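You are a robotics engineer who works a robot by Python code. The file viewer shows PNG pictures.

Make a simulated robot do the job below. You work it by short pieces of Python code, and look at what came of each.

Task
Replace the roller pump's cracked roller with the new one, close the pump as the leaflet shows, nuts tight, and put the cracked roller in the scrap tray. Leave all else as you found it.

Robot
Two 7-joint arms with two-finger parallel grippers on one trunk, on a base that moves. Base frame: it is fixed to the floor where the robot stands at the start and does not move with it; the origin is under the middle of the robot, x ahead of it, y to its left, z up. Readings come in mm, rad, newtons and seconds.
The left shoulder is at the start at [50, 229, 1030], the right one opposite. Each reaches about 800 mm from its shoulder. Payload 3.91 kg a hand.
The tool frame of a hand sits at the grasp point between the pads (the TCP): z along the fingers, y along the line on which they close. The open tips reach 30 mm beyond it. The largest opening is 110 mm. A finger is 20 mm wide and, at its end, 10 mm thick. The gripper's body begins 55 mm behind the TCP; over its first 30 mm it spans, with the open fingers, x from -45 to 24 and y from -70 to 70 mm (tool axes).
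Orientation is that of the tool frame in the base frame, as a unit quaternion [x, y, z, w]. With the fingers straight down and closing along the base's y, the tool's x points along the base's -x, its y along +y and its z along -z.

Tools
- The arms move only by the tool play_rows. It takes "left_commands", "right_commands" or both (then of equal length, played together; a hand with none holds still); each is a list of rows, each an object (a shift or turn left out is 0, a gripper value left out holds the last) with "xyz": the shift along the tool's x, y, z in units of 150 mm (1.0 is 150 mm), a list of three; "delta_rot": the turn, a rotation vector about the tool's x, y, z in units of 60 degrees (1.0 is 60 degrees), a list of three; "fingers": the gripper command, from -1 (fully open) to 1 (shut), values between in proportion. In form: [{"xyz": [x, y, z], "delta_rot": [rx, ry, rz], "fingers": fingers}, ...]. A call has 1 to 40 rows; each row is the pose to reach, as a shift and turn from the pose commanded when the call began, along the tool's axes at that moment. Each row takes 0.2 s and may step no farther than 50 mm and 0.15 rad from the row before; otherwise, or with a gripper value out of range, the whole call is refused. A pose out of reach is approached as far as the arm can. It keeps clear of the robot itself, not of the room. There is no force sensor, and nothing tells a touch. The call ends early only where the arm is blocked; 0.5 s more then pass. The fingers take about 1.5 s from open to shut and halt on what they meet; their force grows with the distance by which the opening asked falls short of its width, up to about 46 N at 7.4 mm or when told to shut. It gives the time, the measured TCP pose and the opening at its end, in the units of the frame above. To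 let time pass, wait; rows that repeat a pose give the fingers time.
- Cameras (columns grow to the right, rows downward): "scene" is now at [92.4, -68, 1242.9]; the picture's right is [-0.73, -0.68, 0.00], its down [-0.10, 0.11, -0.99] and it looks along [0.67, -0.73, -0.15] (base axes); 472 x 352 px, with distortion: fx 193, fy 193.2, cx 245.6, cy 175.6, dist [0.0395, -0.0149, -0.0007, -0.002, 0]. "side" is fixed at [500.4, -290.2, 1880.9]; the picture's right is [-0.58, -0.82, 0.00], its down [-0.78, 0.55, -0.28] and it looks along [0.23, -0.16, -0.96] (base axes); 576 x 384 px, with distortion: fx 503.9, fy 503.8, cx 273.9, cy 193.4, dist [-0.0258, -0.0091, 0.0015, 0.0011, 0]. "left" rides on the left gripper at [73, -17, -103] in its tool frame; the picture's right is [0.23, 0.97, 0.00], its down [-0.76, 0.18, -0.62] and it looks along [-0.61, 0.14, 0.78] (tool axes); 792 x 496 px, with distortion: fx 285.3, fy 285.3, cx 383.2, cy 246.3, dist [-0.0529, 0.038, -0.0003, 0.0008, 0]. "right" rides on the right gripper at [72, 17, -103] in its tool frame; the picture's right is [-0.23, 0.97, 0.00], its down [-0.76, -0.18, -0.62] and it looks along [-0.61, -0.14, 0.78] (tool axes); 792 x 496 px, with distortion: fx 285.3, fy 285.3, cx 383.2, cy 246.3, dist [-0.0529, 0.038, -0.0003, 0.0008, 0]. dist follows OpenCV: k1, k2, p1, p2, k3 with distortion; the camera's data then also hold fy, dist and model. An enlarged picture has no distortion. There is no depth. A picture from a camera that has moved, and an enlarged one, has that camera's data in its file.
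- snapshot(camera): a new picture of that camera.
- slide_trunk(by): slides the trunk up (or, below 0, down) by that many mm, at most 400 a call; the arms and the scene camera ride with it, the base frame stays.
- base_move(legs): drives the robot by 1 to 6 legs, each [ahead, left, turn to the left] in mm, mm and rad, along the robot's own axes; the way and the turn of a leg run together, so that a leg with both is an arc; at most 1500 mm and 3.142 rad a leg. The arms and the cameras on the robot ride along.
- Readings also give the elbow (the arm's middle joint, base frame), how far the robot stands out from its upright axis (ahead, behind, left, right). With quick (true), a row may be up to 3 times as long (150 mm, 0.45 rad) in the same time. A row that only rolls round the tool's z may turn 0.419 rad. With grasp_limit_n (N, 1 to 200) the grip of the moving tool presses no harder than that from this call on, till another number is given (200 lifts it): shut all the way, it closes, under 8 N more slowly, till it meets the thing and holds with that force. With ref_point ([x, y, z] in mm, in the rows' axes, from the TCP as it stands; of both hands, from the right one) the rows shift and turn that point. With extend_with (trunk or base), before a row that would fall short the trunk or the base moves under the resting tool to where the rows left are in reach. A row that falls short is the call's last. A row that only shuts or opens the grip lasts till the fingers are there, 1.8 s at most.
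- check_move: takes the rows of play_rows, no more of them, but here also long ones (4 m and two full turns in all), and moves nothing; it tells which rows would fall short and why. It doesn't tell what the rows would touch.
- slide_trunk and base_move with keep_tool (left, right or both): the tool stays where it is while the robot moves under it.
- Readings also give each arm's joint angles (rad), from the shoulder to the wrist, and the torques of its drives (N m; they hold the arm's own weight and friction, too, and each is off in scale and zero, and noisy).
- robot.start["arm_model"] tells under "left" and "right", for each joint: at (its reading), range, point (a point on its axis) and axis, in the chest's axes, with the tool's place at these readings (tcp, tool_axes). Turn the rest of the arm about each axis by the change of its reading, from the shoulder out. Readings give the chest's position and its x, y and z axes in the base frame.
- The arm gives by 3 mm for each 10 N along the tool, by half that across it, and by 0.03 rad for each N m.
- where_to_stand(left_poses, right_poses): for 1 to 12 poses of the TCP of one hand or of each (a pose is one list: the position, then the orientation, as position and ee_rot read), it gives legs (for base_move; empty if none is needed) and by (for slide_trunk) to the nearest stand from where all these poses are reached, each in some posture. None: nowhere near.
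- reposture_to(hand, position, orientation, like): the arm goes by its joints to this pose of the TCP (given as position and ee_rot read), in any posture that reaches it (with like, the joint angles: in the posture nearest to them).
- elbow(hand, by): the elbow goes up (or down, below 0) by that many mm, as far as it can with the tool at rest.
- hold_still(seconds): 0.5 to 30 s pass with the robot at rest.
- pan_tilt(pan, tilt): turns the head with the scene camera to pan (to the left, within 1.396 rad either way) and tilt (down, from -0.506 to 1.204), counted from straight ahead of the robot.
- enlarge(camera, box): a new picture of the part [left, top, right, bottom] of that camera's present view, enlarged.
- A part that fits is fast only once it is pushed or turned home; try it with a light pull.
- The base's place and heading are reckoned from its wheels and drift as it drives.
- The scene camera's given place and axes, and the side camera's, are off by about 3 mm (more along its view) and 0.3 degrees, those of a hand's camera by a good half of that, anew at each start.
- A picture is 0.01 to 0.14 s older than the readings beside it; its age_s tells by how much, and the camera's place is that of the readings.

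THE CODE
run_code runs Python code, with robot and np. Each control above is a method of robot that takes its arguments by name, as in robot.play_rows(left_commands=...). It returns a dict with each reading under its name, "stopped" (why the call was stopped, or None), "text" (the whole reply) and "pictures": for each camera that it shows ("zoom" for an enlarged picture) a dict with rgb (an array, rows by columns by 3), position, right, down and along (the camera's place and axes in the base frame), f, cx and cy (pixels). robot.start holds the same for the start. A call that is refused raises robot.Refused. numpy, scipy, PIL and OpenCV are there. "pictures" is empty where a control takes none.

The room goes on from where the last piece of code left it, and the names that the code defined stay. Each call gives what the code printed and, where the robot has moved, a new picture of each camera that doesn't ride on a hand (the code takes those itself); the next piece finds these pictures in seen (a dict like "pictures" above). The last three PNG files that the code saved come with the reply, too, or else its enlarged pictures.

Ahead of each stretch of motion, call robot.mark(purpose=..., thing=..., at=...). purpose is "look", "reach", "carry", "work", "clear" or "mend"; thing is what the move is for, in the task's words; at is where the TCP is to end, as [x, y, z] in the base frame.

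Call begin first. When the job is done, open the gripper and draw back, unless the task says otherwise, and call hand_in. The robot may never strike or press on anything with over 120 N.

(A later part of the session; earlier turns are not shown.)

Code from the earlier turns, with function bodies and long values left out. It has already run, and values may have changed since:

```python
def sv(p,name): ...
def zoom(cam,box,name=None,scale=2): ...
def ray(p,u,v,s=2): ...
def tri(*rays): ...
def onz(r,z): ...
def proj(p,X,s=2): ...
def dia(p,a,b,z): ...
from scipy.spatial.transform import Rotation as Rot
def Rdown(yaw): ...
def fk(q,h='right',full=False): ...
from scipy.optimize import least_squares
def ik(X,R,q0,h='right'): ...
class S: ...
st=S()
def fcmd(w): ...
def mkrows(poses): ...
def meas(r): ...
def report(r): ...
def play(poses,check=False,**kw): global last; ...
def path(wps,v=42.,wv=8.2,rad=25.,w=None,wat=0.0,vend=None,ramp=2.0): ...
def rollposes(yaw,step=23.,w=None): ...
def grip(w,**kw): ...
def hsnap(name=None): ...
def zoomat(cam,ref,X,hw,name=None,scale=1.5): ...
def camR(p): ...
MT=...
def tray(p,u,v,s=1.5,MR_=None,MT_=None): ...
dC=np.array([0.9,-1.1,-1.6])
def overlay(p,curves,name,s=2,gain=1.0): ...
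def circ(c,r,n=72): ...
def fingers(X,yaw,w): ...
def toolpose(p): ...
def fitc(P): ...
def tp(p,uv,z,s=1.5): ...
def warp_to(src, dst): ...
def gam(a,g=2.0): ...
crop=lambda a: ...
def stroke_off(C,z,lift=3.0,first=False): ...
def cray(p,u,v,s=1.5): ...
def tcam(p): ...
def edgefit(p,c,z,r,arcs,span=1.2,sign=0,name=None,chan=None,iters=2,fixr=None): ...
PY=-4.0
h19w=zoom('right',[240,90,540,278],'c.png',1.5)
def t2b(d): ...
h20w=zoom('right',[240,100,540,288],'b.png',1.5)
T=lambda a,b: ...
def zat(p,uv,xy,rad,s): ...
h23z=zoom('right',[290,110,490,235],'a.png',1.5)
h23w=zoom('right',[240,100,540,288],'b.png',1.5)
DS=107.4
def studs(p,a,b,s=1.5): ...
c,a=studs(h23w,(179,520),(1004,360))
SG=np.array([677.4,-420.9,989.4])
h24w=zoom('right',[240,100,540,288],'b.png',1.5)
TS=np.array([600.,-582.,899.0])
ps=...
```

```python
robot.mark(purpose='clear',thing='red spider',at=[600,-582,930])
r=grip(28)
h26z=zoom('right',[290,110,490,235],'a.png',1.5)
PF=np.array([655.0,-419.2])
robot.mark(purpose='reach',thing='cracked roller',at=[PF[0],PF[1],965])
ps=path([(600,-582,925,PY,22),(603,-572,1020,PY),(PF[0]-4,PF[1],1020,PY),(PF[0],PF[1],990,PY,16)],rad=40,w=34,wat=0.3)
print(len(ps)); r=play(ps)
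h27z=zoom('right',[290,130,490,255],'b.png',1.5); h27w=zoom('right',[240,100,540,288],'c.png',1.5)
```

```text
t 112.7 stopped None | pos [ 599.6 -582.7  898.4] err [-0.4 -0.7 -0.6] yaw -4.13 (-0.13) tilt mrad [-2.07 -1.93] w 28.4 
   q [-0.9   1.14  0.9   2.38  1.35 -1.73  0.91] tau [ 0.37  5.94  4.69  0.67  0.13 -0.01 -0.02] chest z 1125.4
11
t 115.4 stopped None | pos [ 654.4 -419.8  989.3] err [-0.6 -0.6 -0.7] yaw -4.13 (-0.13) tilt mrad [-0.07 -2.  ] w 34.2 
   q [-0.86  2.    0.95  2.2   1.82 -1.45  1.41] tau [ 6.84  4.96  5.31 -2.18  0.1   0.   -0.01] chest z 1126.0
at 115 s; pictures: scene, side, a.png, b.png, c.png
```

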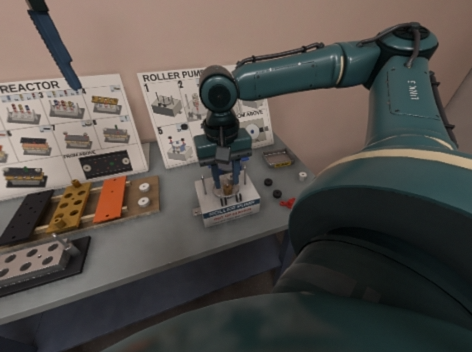

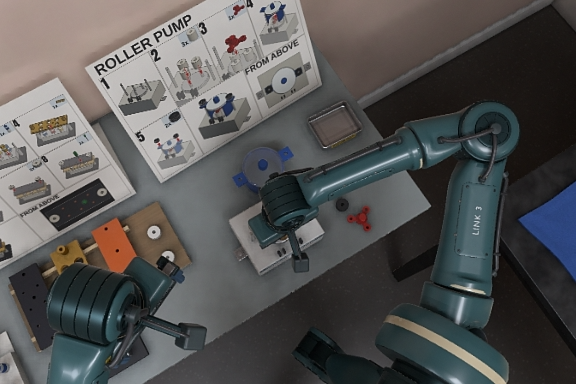

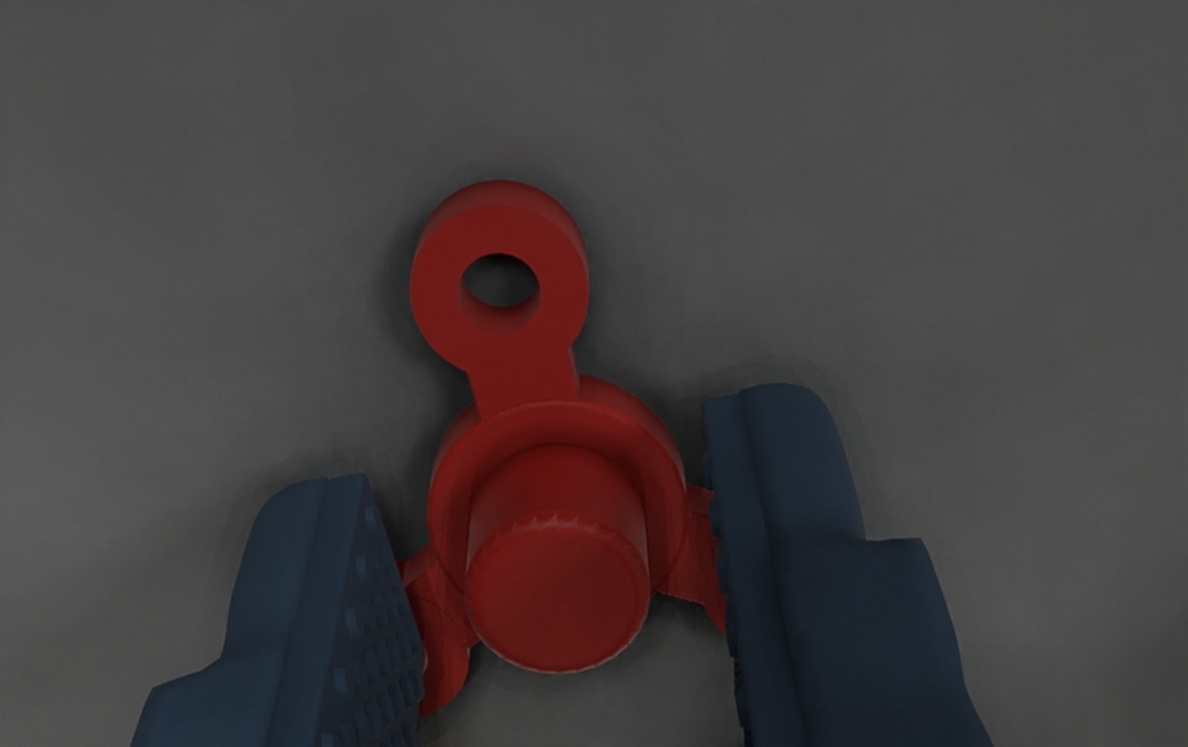

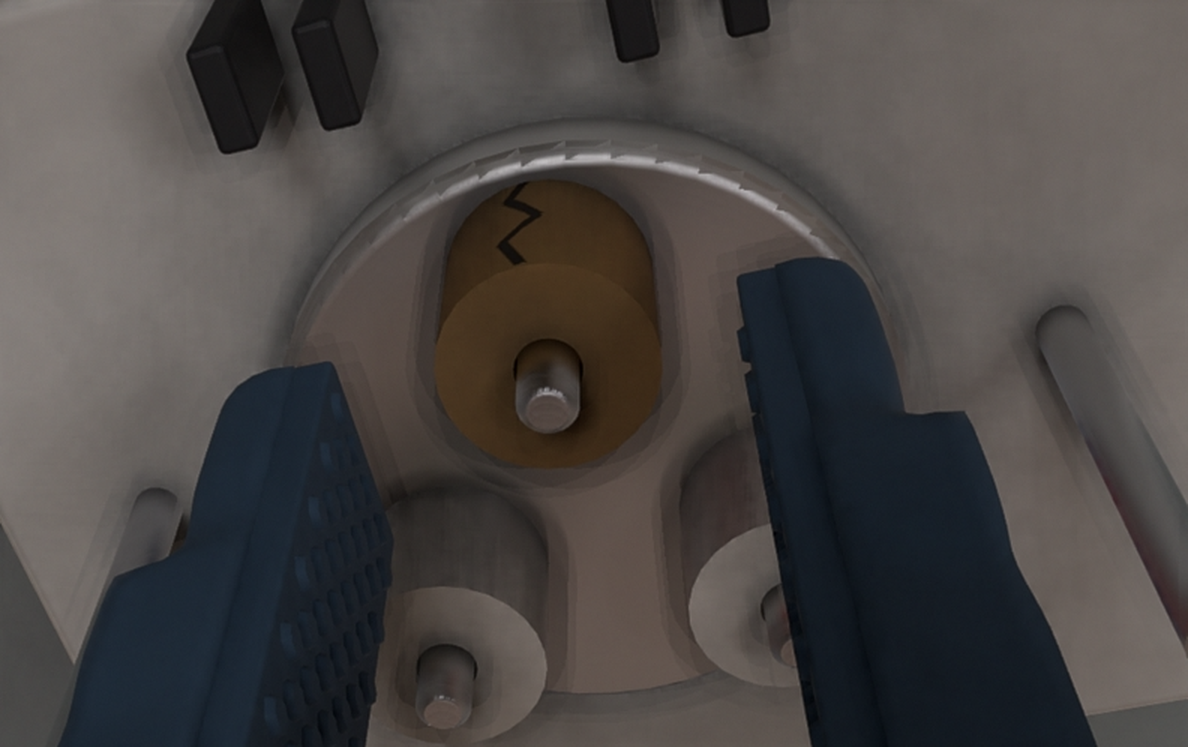

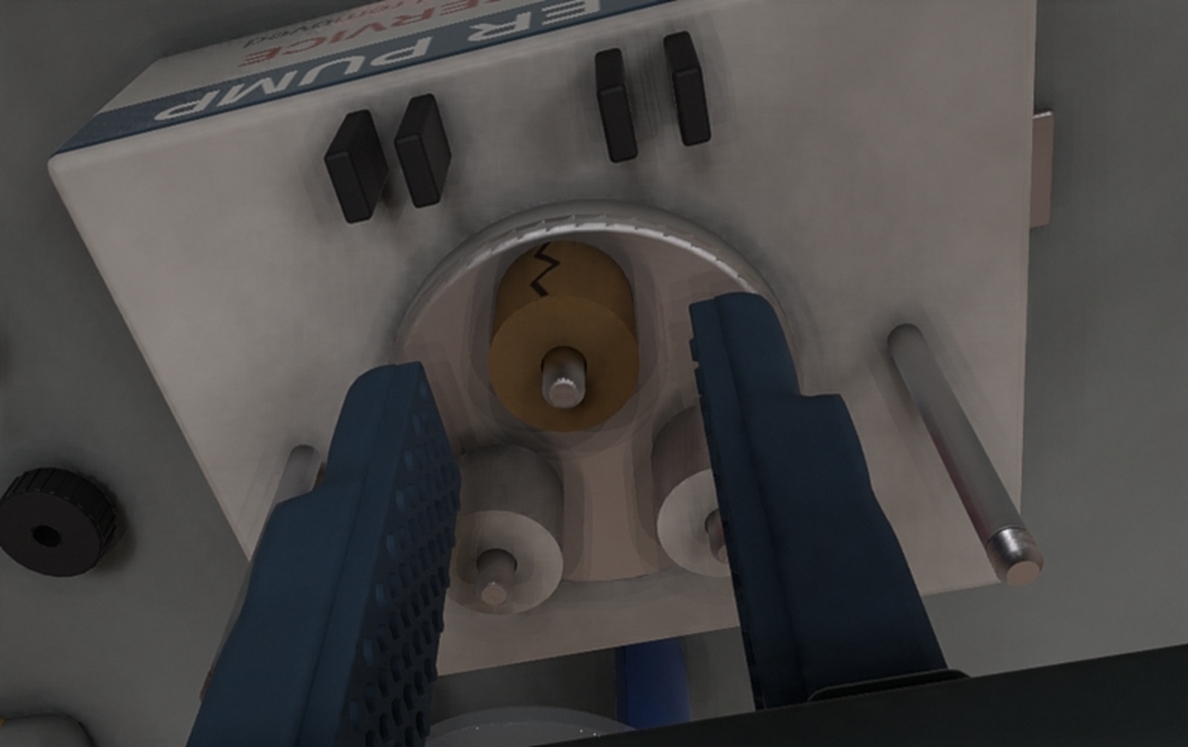

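```python
def Rz(a): return Rot.from_euler('z',a,degrees=True).as_matrix()
obs={'h19':(h19w,{'sR':(225,430),'sL':(935,286),'pF':(533,157),'pR':(473,369),'pL':(686,324)}),
     'h20':(h20w,{'sR':(206,465),'sL':(965,314),'pF':(534,168)}),
     'h23':(h23w,{'sR':(179,520),'sL':(1004,360),'pF':(535,202)}),
     'h24':(h24w,{'sR':(147,580),'sL':(1037,416),'pF':(527,237)}),
     'h27':(h27w,{'sL':(1023,573),'pF':(563,394),'pR':(493,595)})}
def model(rp,dz,ph):
    M={'sR':np.array([0,-DS/2,0]),'sL':np.array([0,DS/2,0])}
    for k,a in (('pF',0),('pL',120),('pR',-120)): M[k]=np.r_[rp*np.cos(np.radians(a+ph)),rp*np.sin(np.radians(a+ph)),dz]
    return M
def res(x):
    M=model(*x[:3]); e=[]
    for i,(k,(p,o)) in enumerate(obs.items()):
        t=x[3+4*i:6+4*i]; a=x[6+4*i]
        for n,uv in o.items(): e+=list(proj(tcam(p),Rz(a)@M[n]+t,1.5)-uv)
    return np.array(e)
s=least_squares(res,np.r_[22,29,0,[2,0,47,0],[0,0,31,0],[0,0,16,0],[0,0,3,0],[-22,0,4,0]]); print(s.x[:3],'\n',s.x[3:].reshape(-1,4),np.abs(s.fun).max())
PM=model(*s.x[:3])
def pump_in_tool(items,yaw=None,x0=(0,0,30)):
    def f(x):
        a=x[3] if yaw is None else yaw
        return np.concatenate([proj(tcam(p),Rz(a)@PM[n]+x[:3],1.5)-uv for p,n,uv in items]+[[1e-3*x[3]]])
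    s=least_squares(f,np.r_[x0,0.]); a=s.x[3] if yaw is None else yaw
    return s.x[:3],a,{k:Rz(a)@v+s.x[:3] for k,v in PM.items()},np.abs(s.fun).max()
print(pump_in_tool([(h27z,'pF',(547,412)),(h27z,'pR',(442,711)),(h27w,'sL',(1023,573))]))
print(edgefit(tcam(h27z),(0,0),41,11,[(70,290)],span=2,chan=lambda im:im[...,2]-im[...,0],sign=1,name='a.png',iters=3))
```

```text
[21.77 28.02 -0.36] 
 [[  2.81  -0.19  47.63   0.73]
 [ -0.14  -0.32  31.52   0.49]
 [  0.39   0.23  16.75   0.4 ]
 [  0.62  -0.2    3.54   0.47]
 [-22.11  -1.12   3.77   0.63]] 1.5263929669278014
(array([-22.31,  -1.1 ,   4.18]), np.float64(0.7591579548218089), {'sR': array([-21.6 , -54.8 ,   4.18]), 'sL': array([-23.02,  52.59,   4.18]), 'pF': array([-0.55, -0.95, 32.19]), 'pL': array([-33.33,  17.67,  32.19]), 'pR': array([-33.06, -20.03,  32.19])}, np.float64(1.943458648201613))
(array([-0.95, -1.06]), np.float64(21.98849454561875), 0.021806963483698816, 72)
at 115 s; pictures: a.png
```

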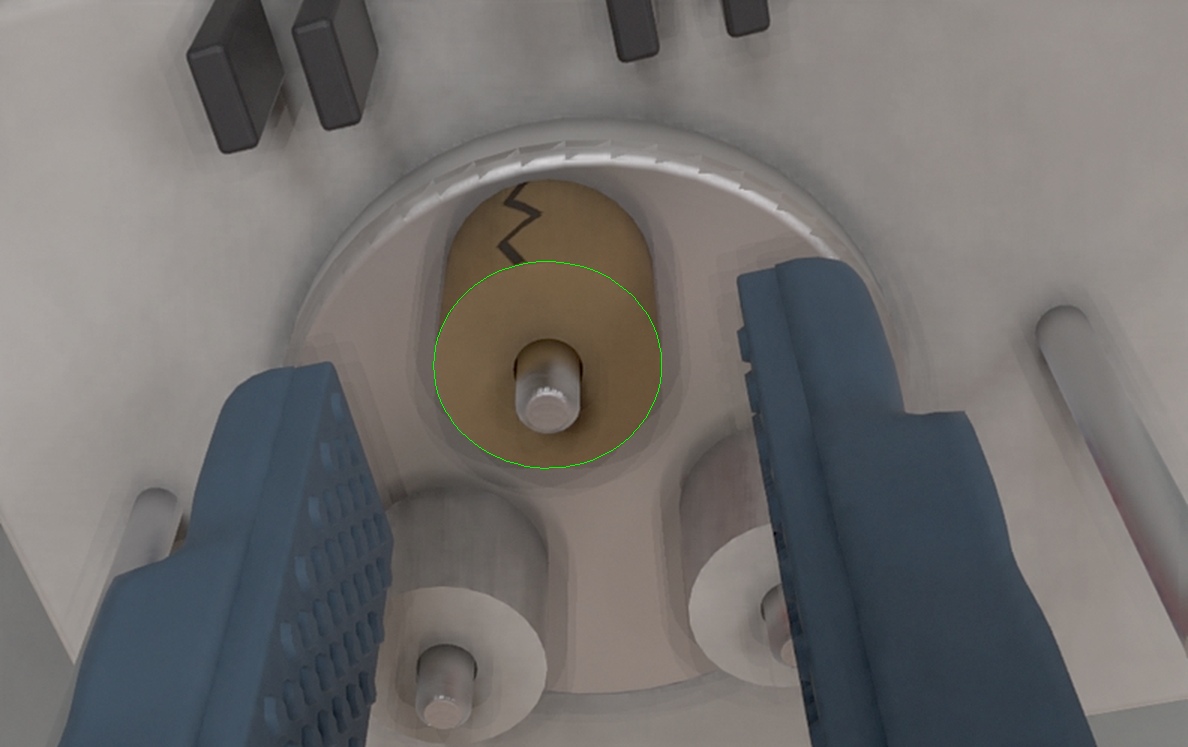

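```python
RG=st.X+t2b([-0.55,-0.9,24.2]); print(RG)
r=play(path([(*RG,PY)],v=10,ramp=1)+[(RG,PY,0)])
h28z=zoom('right',[290,130,490,255],'a.png',1.5); h28w=zoom('right',[240,100,540,288],'b.png',1.5)
```

```text
[ 655.49 -420.14  965.8 ]
t 117.3 stopped None | pos [ 656.3 -418.8  966.2] err [0.81 1.34 0.4 ] yaw -4.13 (-0.13) tilt mrad [-0.07 -2.  ] w 20.8 
   q [-0.86  2.01  0.86  2.21  1.77 -1.36  1.41] tau [ 6.99  4.72  5.17 -1.89  0.12 -0.01  0.  ] chest z 1128.3
at 117 s; pictures: scene, side, a.png, b.png
```

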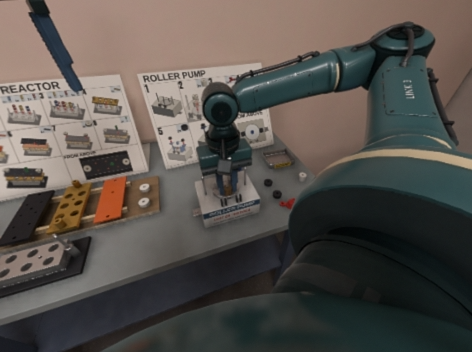

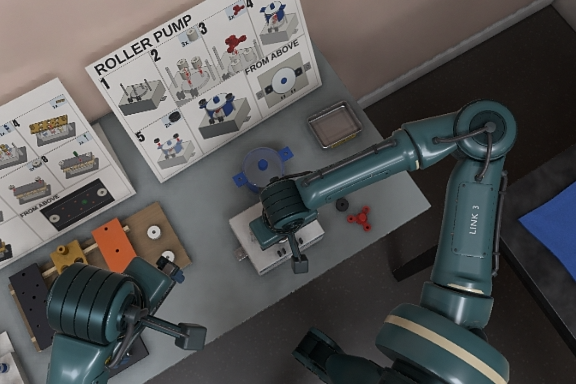

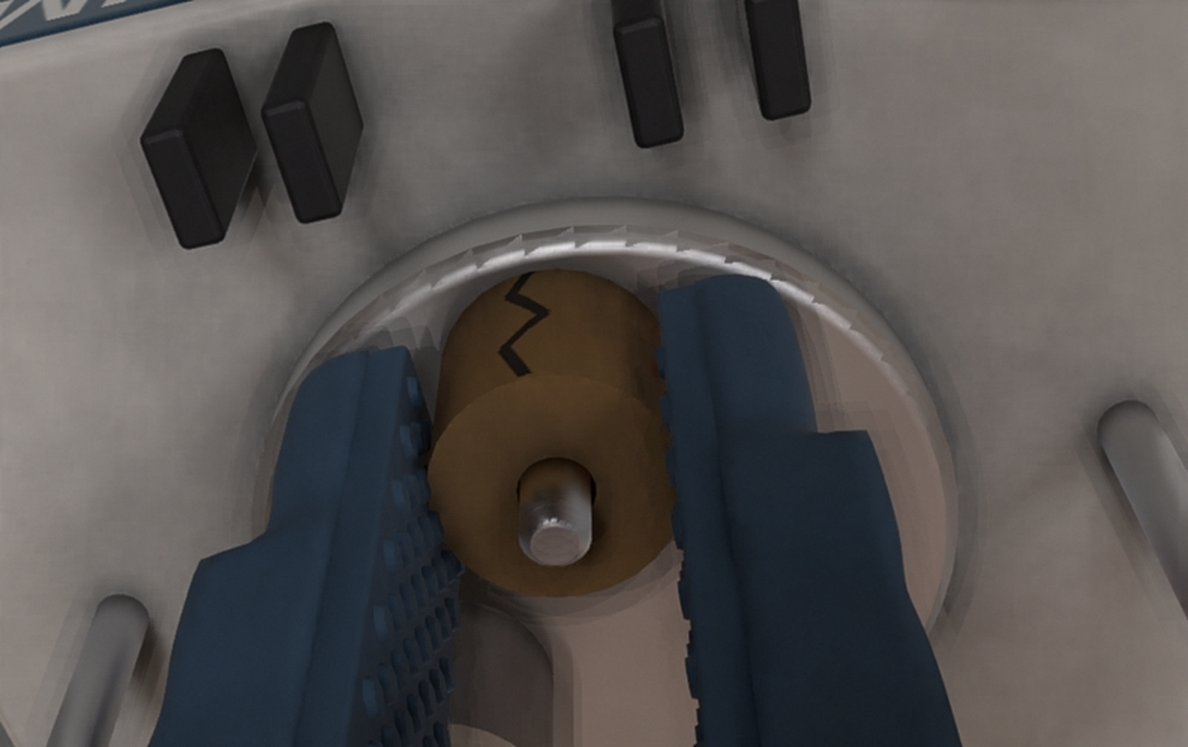

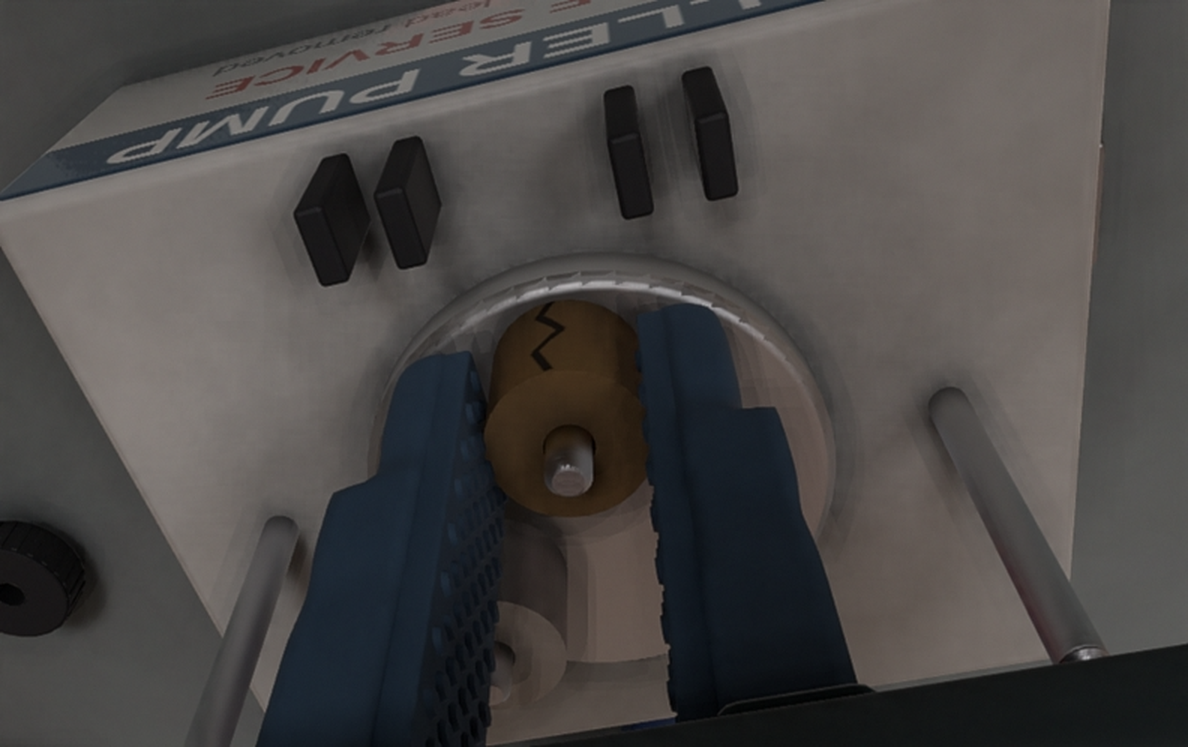

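```python
TT=np.array([795.,-658.,898.8])
robot.mark(purpose='carry',thing='cracked roller',at=TT.tolist())
ps=path([(RG[0],RG[1],998,PY,10),(RG[0],RG[1],1042,PY,24),(TT[0],TT[1],1036,-7,42),(TT[0],TT[1],914,-7,36),(*TT,-7,7)],rad=24)
print(len(ps)); r=play(ps)
h29=hsnap('a.png')
zs29=zoom('scene',[204,167,250,202],'b.png',2.5); zoom('scene',[250,135,320,188],'c.png',2);
```

```text
19
t 121.3 stopped None | pos [ 797.1 -657.3  900.8] err [2.1 0.7 2. ] yaw -6.88 (0.12) tilt mrad [ 5.99 -0.36] w 20.8 
   q [-0.87  1.72  0.65  1.5   1.68 -1.35  0.52] tau [ 4.82  6.79  3.86 -0.14  0.62  0.15  0.06] chest z 1128.1
at 121 s; pictures: scene, side, a.png, b.png, c.png
```

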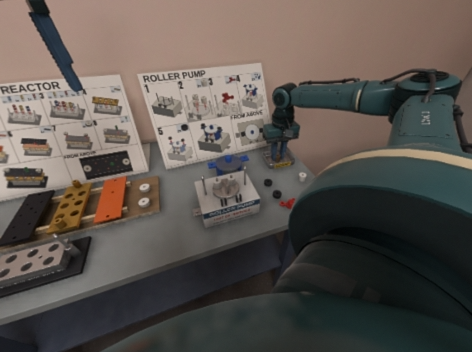

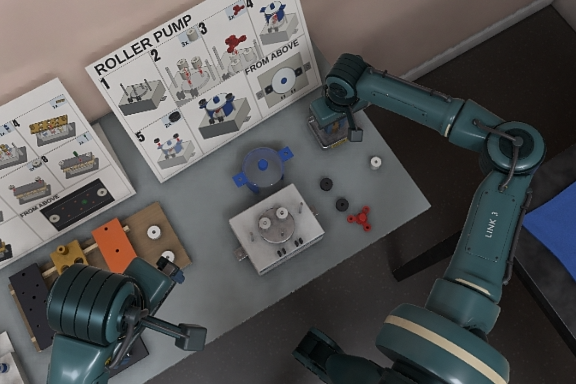

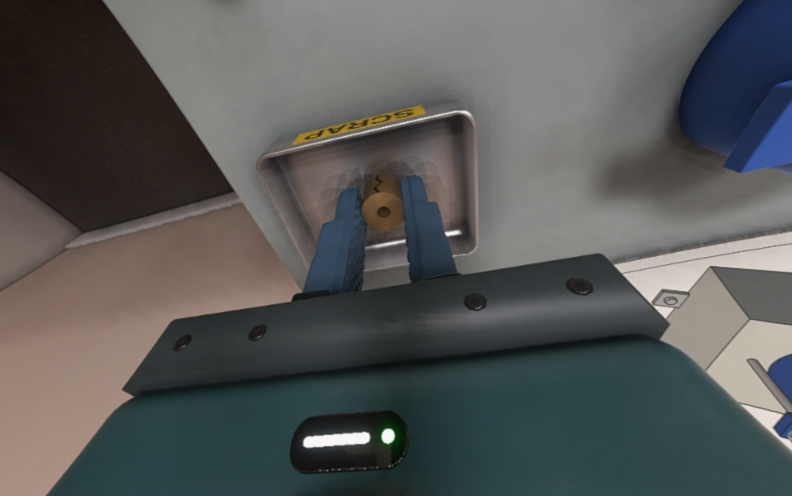

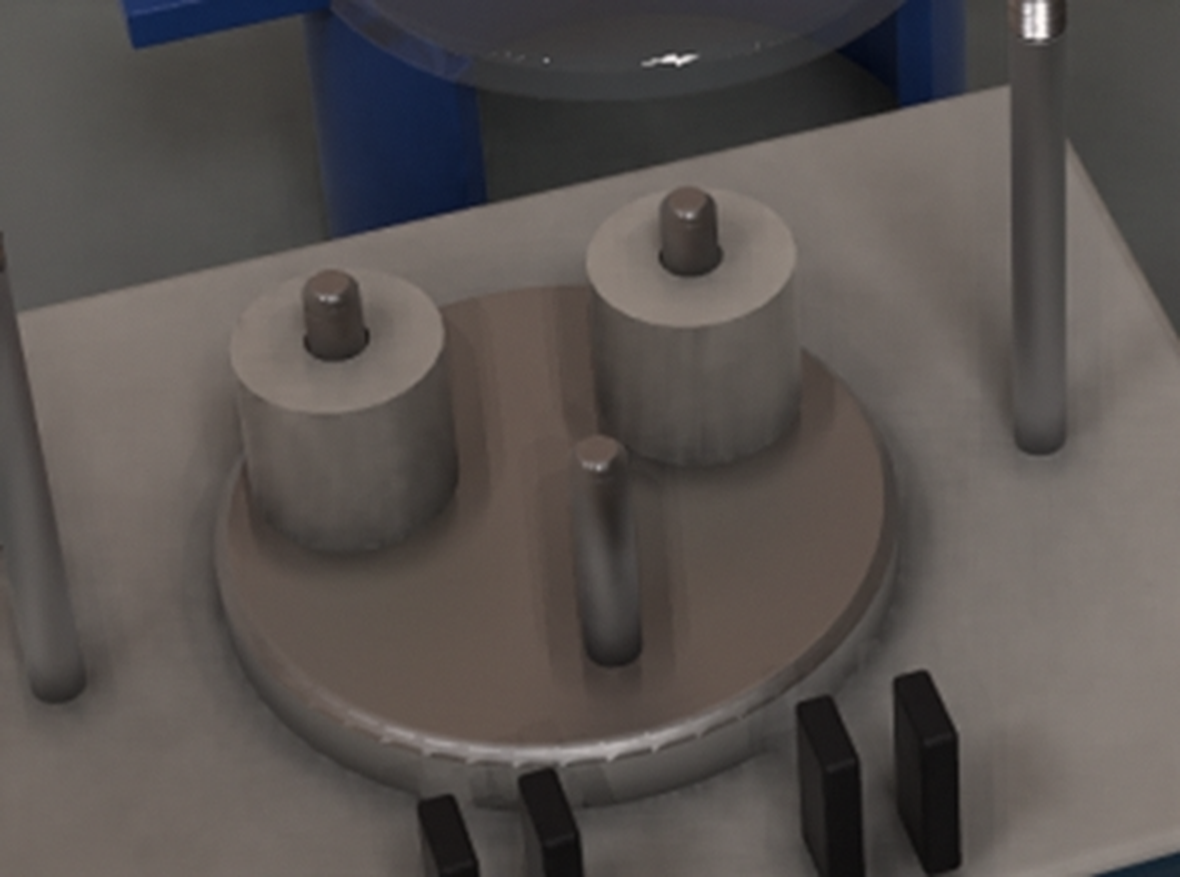

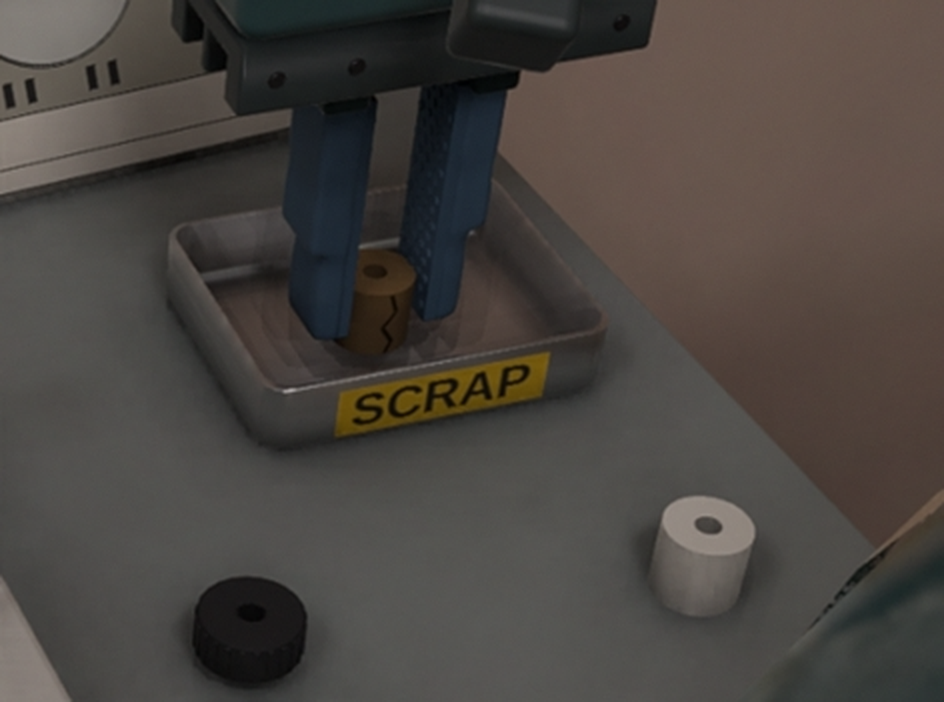

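```python
robot.mark(purpose='clear',thing='cracked roller',at=[795,-658,945])
r=grip(35)
robot.mark(purpose='reach',thing='new roller',at=[677.5,-677,898])
ps=path([(795,-658,948,-7,24),(677.5,-677,948,PY),(677.5,-677,922,PY,14)],rad=24)
print(len(ps)); r=play(ps)
h30z=zoom('right',[310,150,460,244],'a.png',1.5); h30=hsnap('b.png')
```

```text
t 122.0 stopped None | pos [ 796.4 -657.4  898. ] err [ 1.4  0.6 -0.8] yaw -6.88 (0.12) tilt mrad [-3.99  0.24] w 35.8 
   q [-0.87  1.72  0.64  1.5   1.69 -1.35  0.52] tau [ 6.74  7.71  6.36 -1.48  0.14 -0.07 -0.01] chest z 1127.9
9
t 124.2 stopped None | pos [ 678.4 -677.4  922.6] err [ 0.9 -0.4  0.6] yaw -4.24 (-0.24) tilt mrad [2.15 3.92] w 35.8 
   q [-0.73  1.18  0.94  1.96  1.36 -1.82  0.52] tau [ 1.52  8.62  5.46  0.45  0.04  0.08 -0.07] chest z 1127.5
at 124 s; pictures: scene, side, a.png, b.png
```

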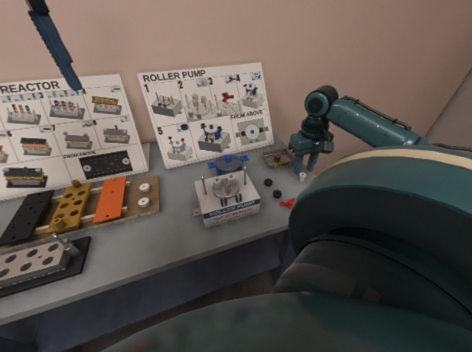

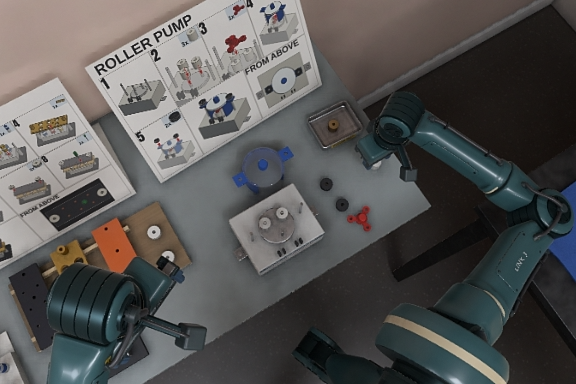

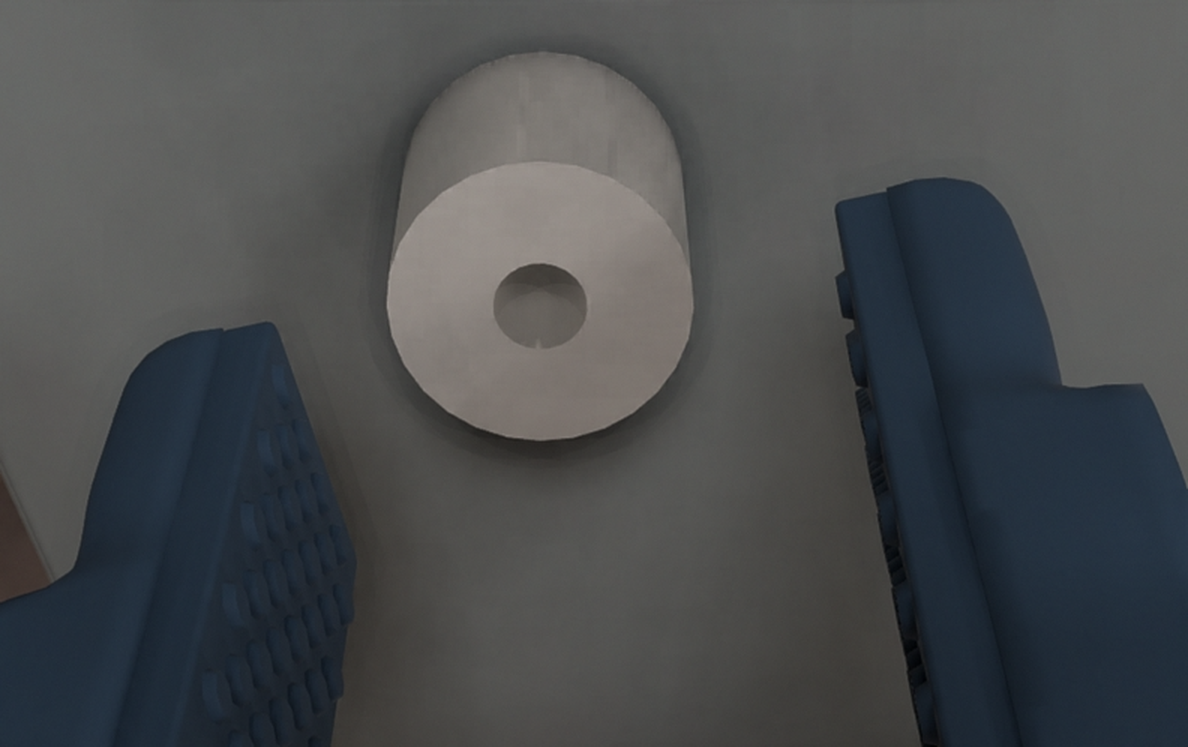

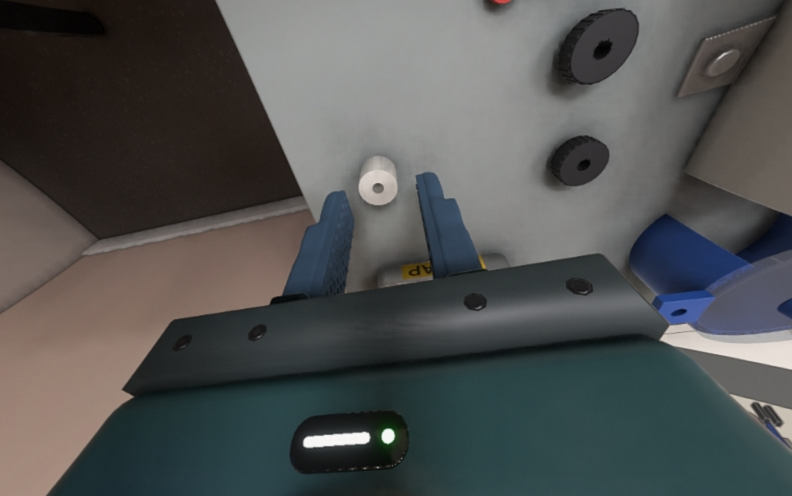

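```python
def fit_dia(p,c,z,D,arcs,**kw):
    c,d,e,n=edgefit(tcam(p),c,z,D/2,arcs,**kw)
    o=MT+dC; X=o+(np.r_[c,z]-o)*D/d
    return X,e,n
X,e,n=fit_dia(h30z,tp(h30z,(540,306),41),41,21.87,[(0,360)],sign=-1,name='a.png'); print(X,e,n)
print(edgefit(tcam(h30z),X,X[2],3.25,[(0,360)],sign=1,span=0.8))
print('old in hand',fit_dia(h28z,tp(h28z,(556,493),16),16,21.87,[(130,230)],chan=lambda im:im[...,2]-im[...,0],sign=1))
```

```text
[ 1.46 -2.87 40.89] 0.022346607948467323 120
(array([ 1.47, -2.86]), np.float64(6.702991320168371), 0.0015890582412603216, 119)
old in hand (array([ 0.2 , -0.01, 16.58]), 0.011033150719232054, 34)
at 124 s; pictures: a.png
```

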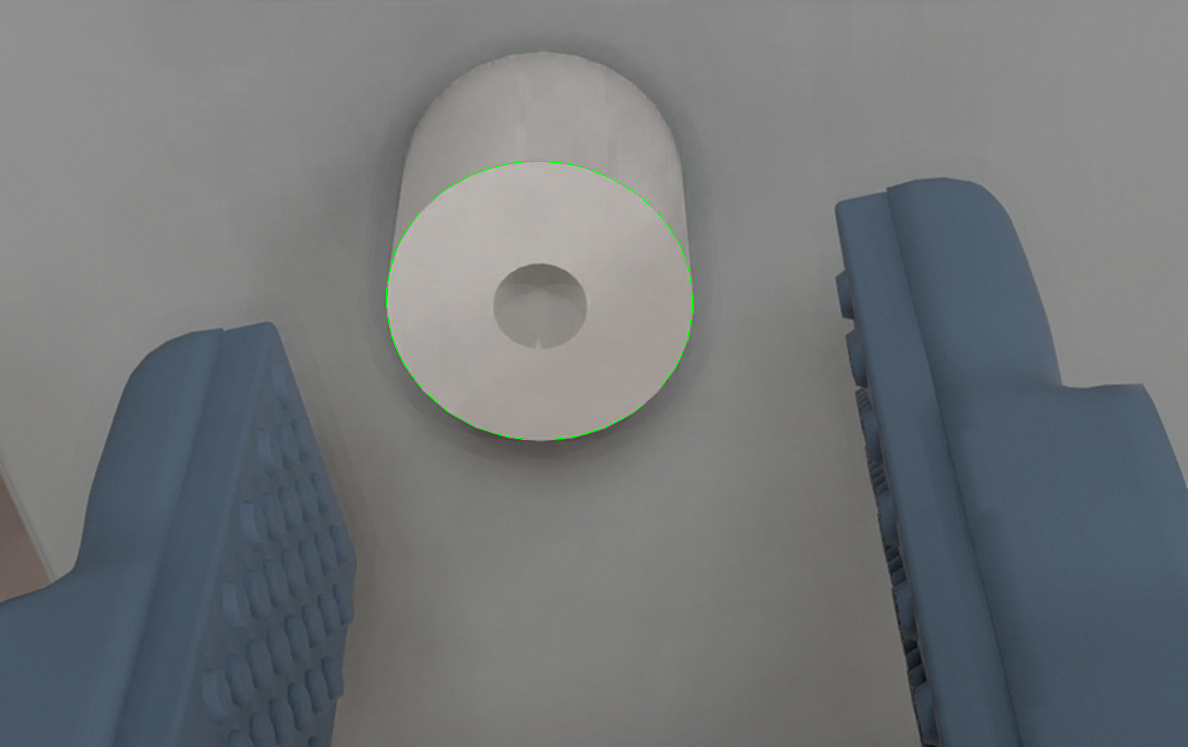

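```python
G=st.X+t2b([1.4,-2.85,24.4]); print(G)
robot.mark(purpose='reach',thing='new roller',at=G.tolist())
r=play(path([(G[0],G[1],G[2]+12,PY),(*G,PY)],v=10,ramp=1,rad=5)+[(G,PY,0)])
h31z=zoom('right',[310,165,460,259],'a.png',1.5)
print(fit_dia(h31z,tp(h31z,(585,370),16.5),16.5,21.87,[(125,235),(-55,55)],sign=-1,name='b.png',span=2,iters=3))
```

```text
[ 675.9  -679.75  897.6 ]
t 126.0 stopped None | pos [ 675.7 -679.1  898.3] err [-0.2   0.65  0.7 ] yaw -4.24 (-0.24) tilt mrad [0.15 4.  ] w 20.4 
   q [-0.75  1.15  0.88  1.95  1.32 -1.76  0.5 ] tau [ 1.53  8.25  5.56  0.9   0.13 -0.04 -0.02] chest z 1127.5
(array([-0.2 ,  0.08, 16.44]), 0.023130138625346852, 74)
at 126 s; pictures: scene, side, a.png, b.png
```

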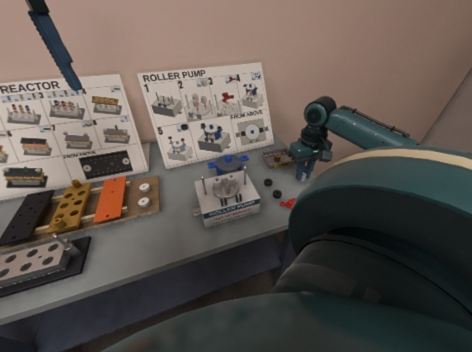

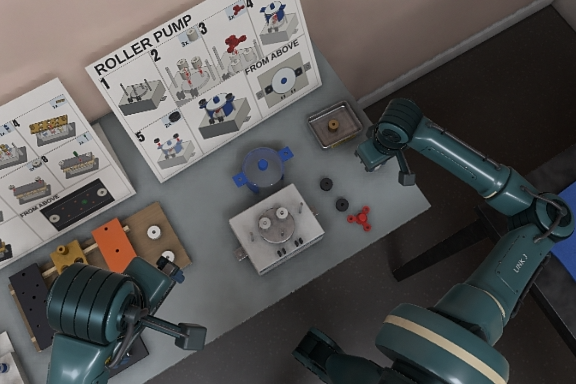

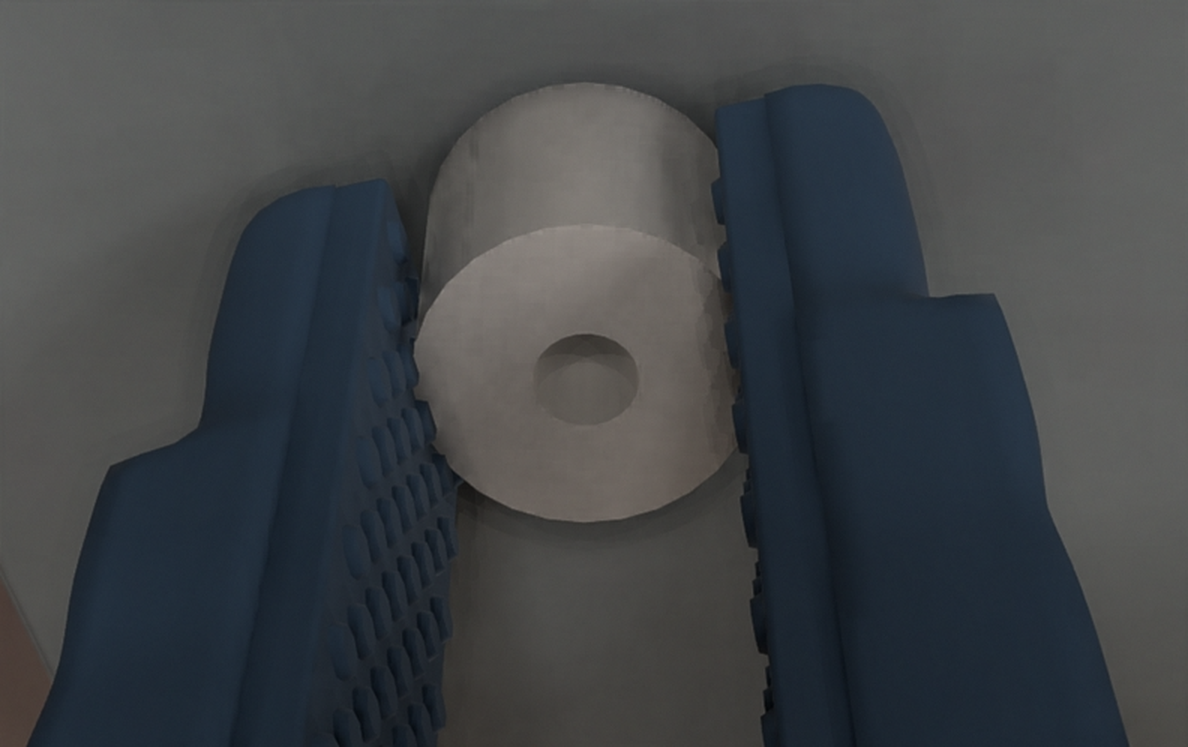

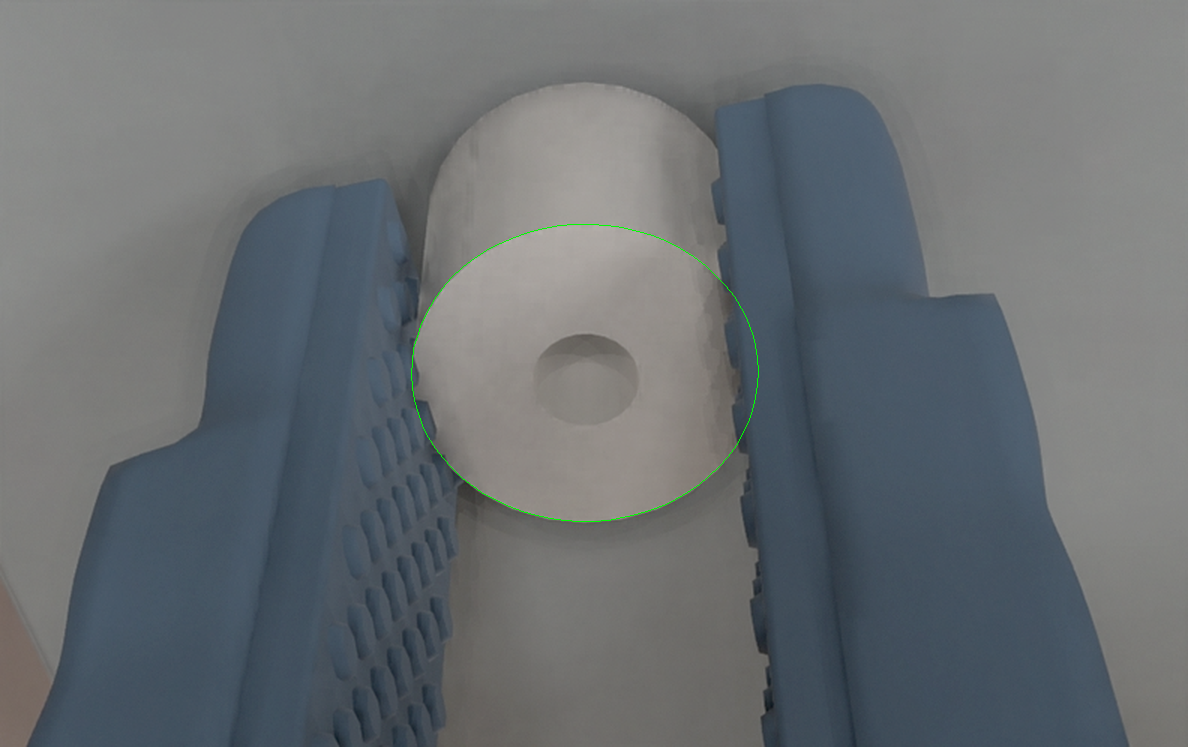

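```python
robot.mark(purpose='carry',thing='new roller',at=RG.tolist())
ps=path([(G[0],G[1],930,PY,22),(668,-620,1036,PY),(RG[0],RG[1],1036,PY),(RG[0],RG[1],999,PY,12)],rad=26)
print(len(ps)); r=play(ps)
h32z=zoom('right',[290,130,490,255],'a.png',1.5); h32w=zoom('right',[240,100,540,288],'b.png',1.5)
zs32=zoom('scene',[204,160,250,195],'c.png',2.5)
```

```text
14
t 129.1 stopped None | pos [ 655.7 -420.5  999.5] err [ 0.21 -0.36  0.5 ] yaw -4.24 (-0.24) tilt mrad [0.15 4.  ] w 20.4 
   q [-0.83  1.99  0.95  2.2   1.84 -1.46  1.4 ] tau [ 6.52  4.62  4.98 -2.18  0.05  0.08  0.04] chest z 1128.4
at 129 s; pictures: scene, side, a.png, b.png, c.png
```

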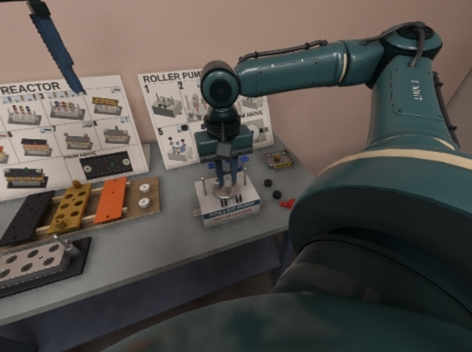

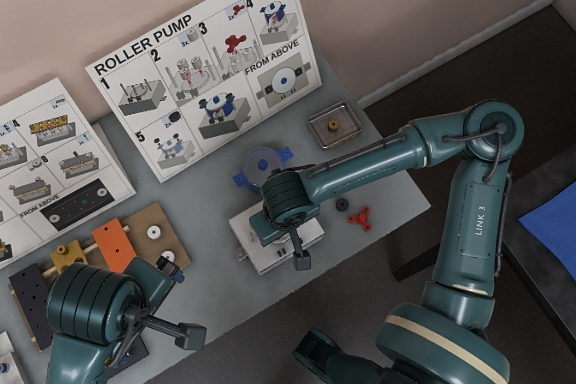

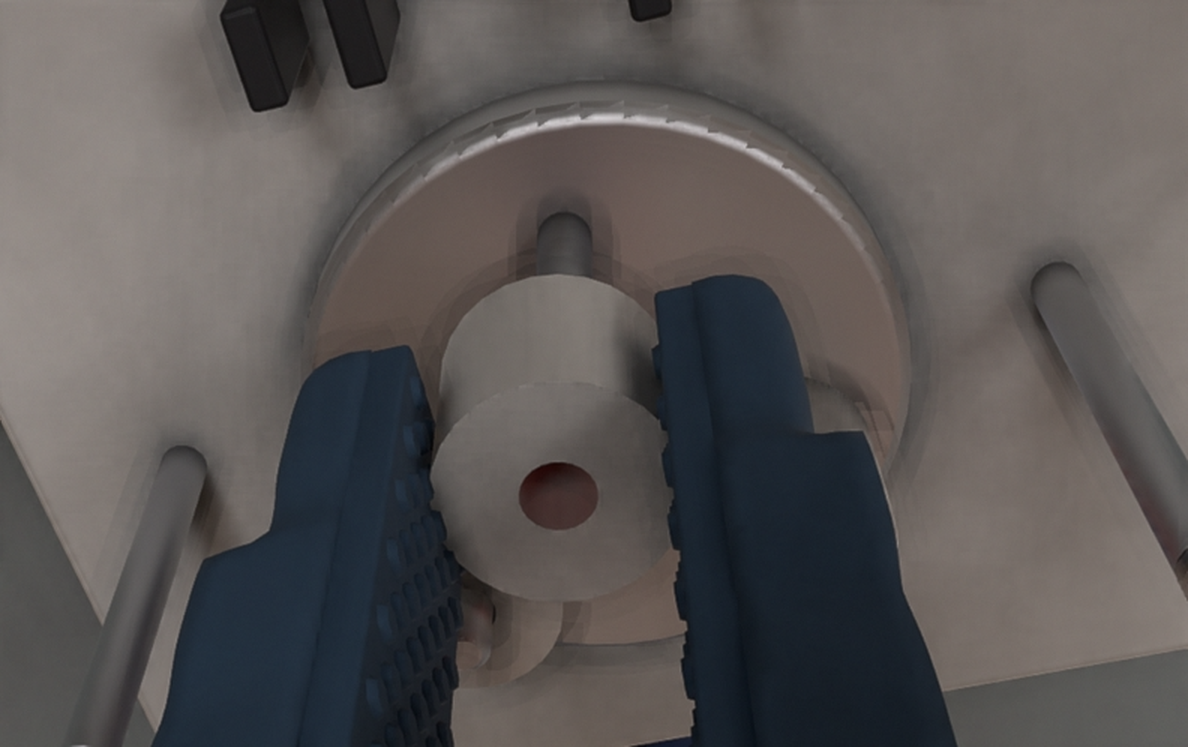

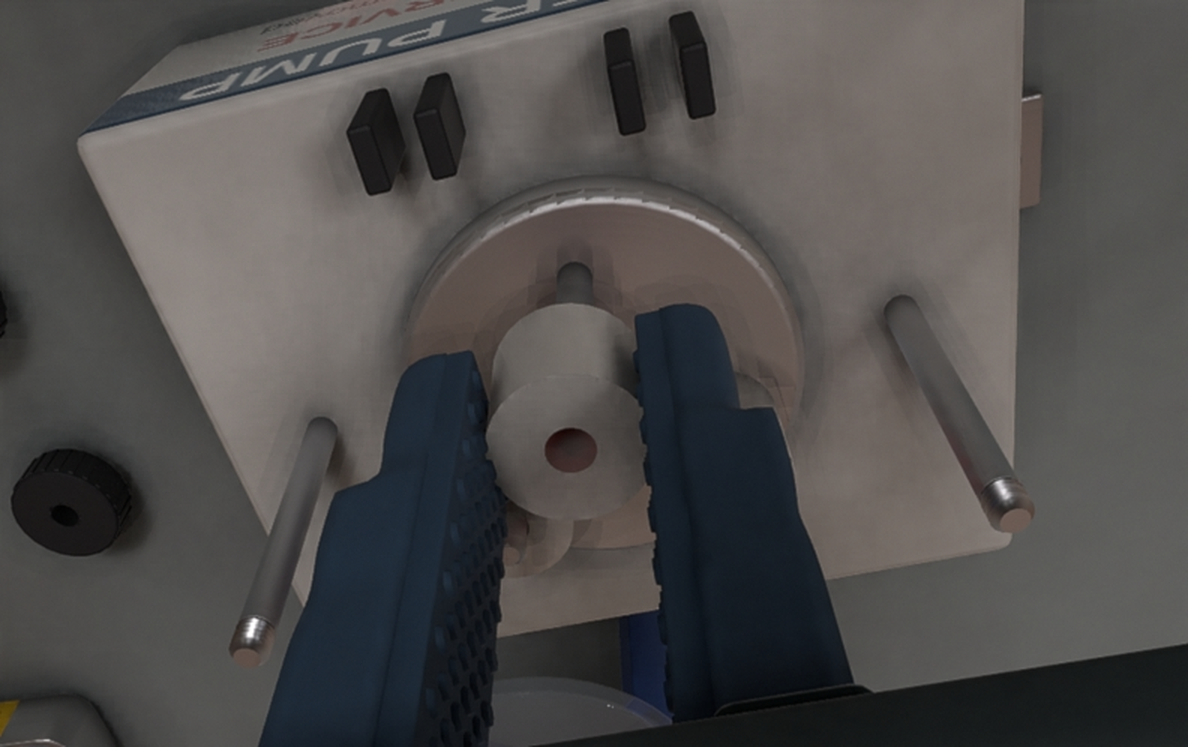

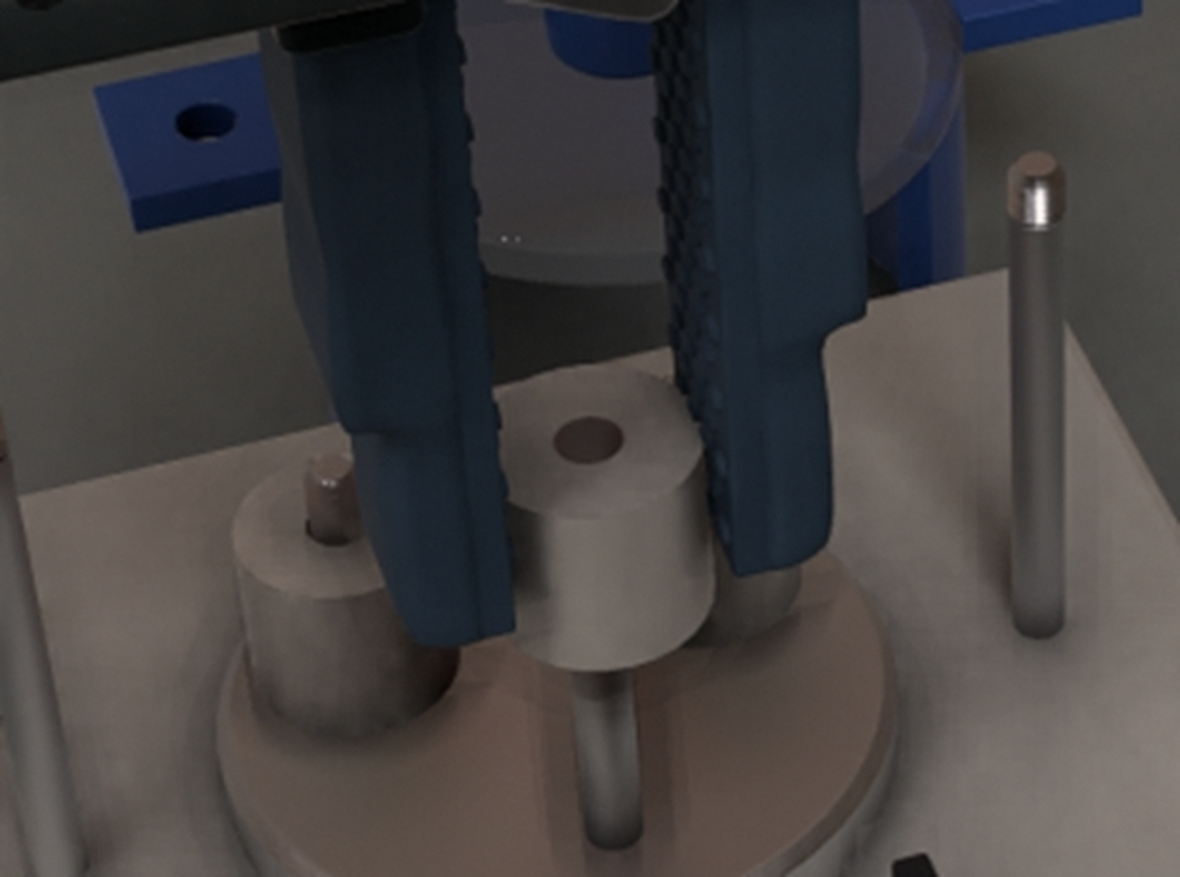

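```python
t,a,Pp,e=pump_in_tool([(h32w,'sR',(245,658)),(h32w,'sL',(1015,521))]); print(t,a,Pp['pF'],e)
print('top',fit_dia(h32z,(0,0),16.4,21.87,[(130,230),(-55,55)],sign=-1,span=1.2))
print('bottom',edgefit(tcam(h32z),(0,0),36.4,10.93,[(-45,45),(-85,-45)],sign=-1,fixr=10.93))
overlay(tcam(h32z),[(circ(Pp['pF']+[0,0,28],2.5),'lime'),(circ((-0.2,0.08,36.4),10.93),'yellow'),(circ((-0.2,0.08,16.44),10.93),'yellow')],'a.png',1.5,1.4)
```

```text
[-21.78   0.78  13.2 ] 0.09642507730117993 [-0.01  0.68 41.22] 9.642507730117993e-05
top (array([-0.25,  0.08, 16.41]), 0.03055345192421477, 69)
bottom (array([-0.22, -0.  ]), 21.86, 0.020081269483158692, 43)
at 129 s; pictures: a.png
```

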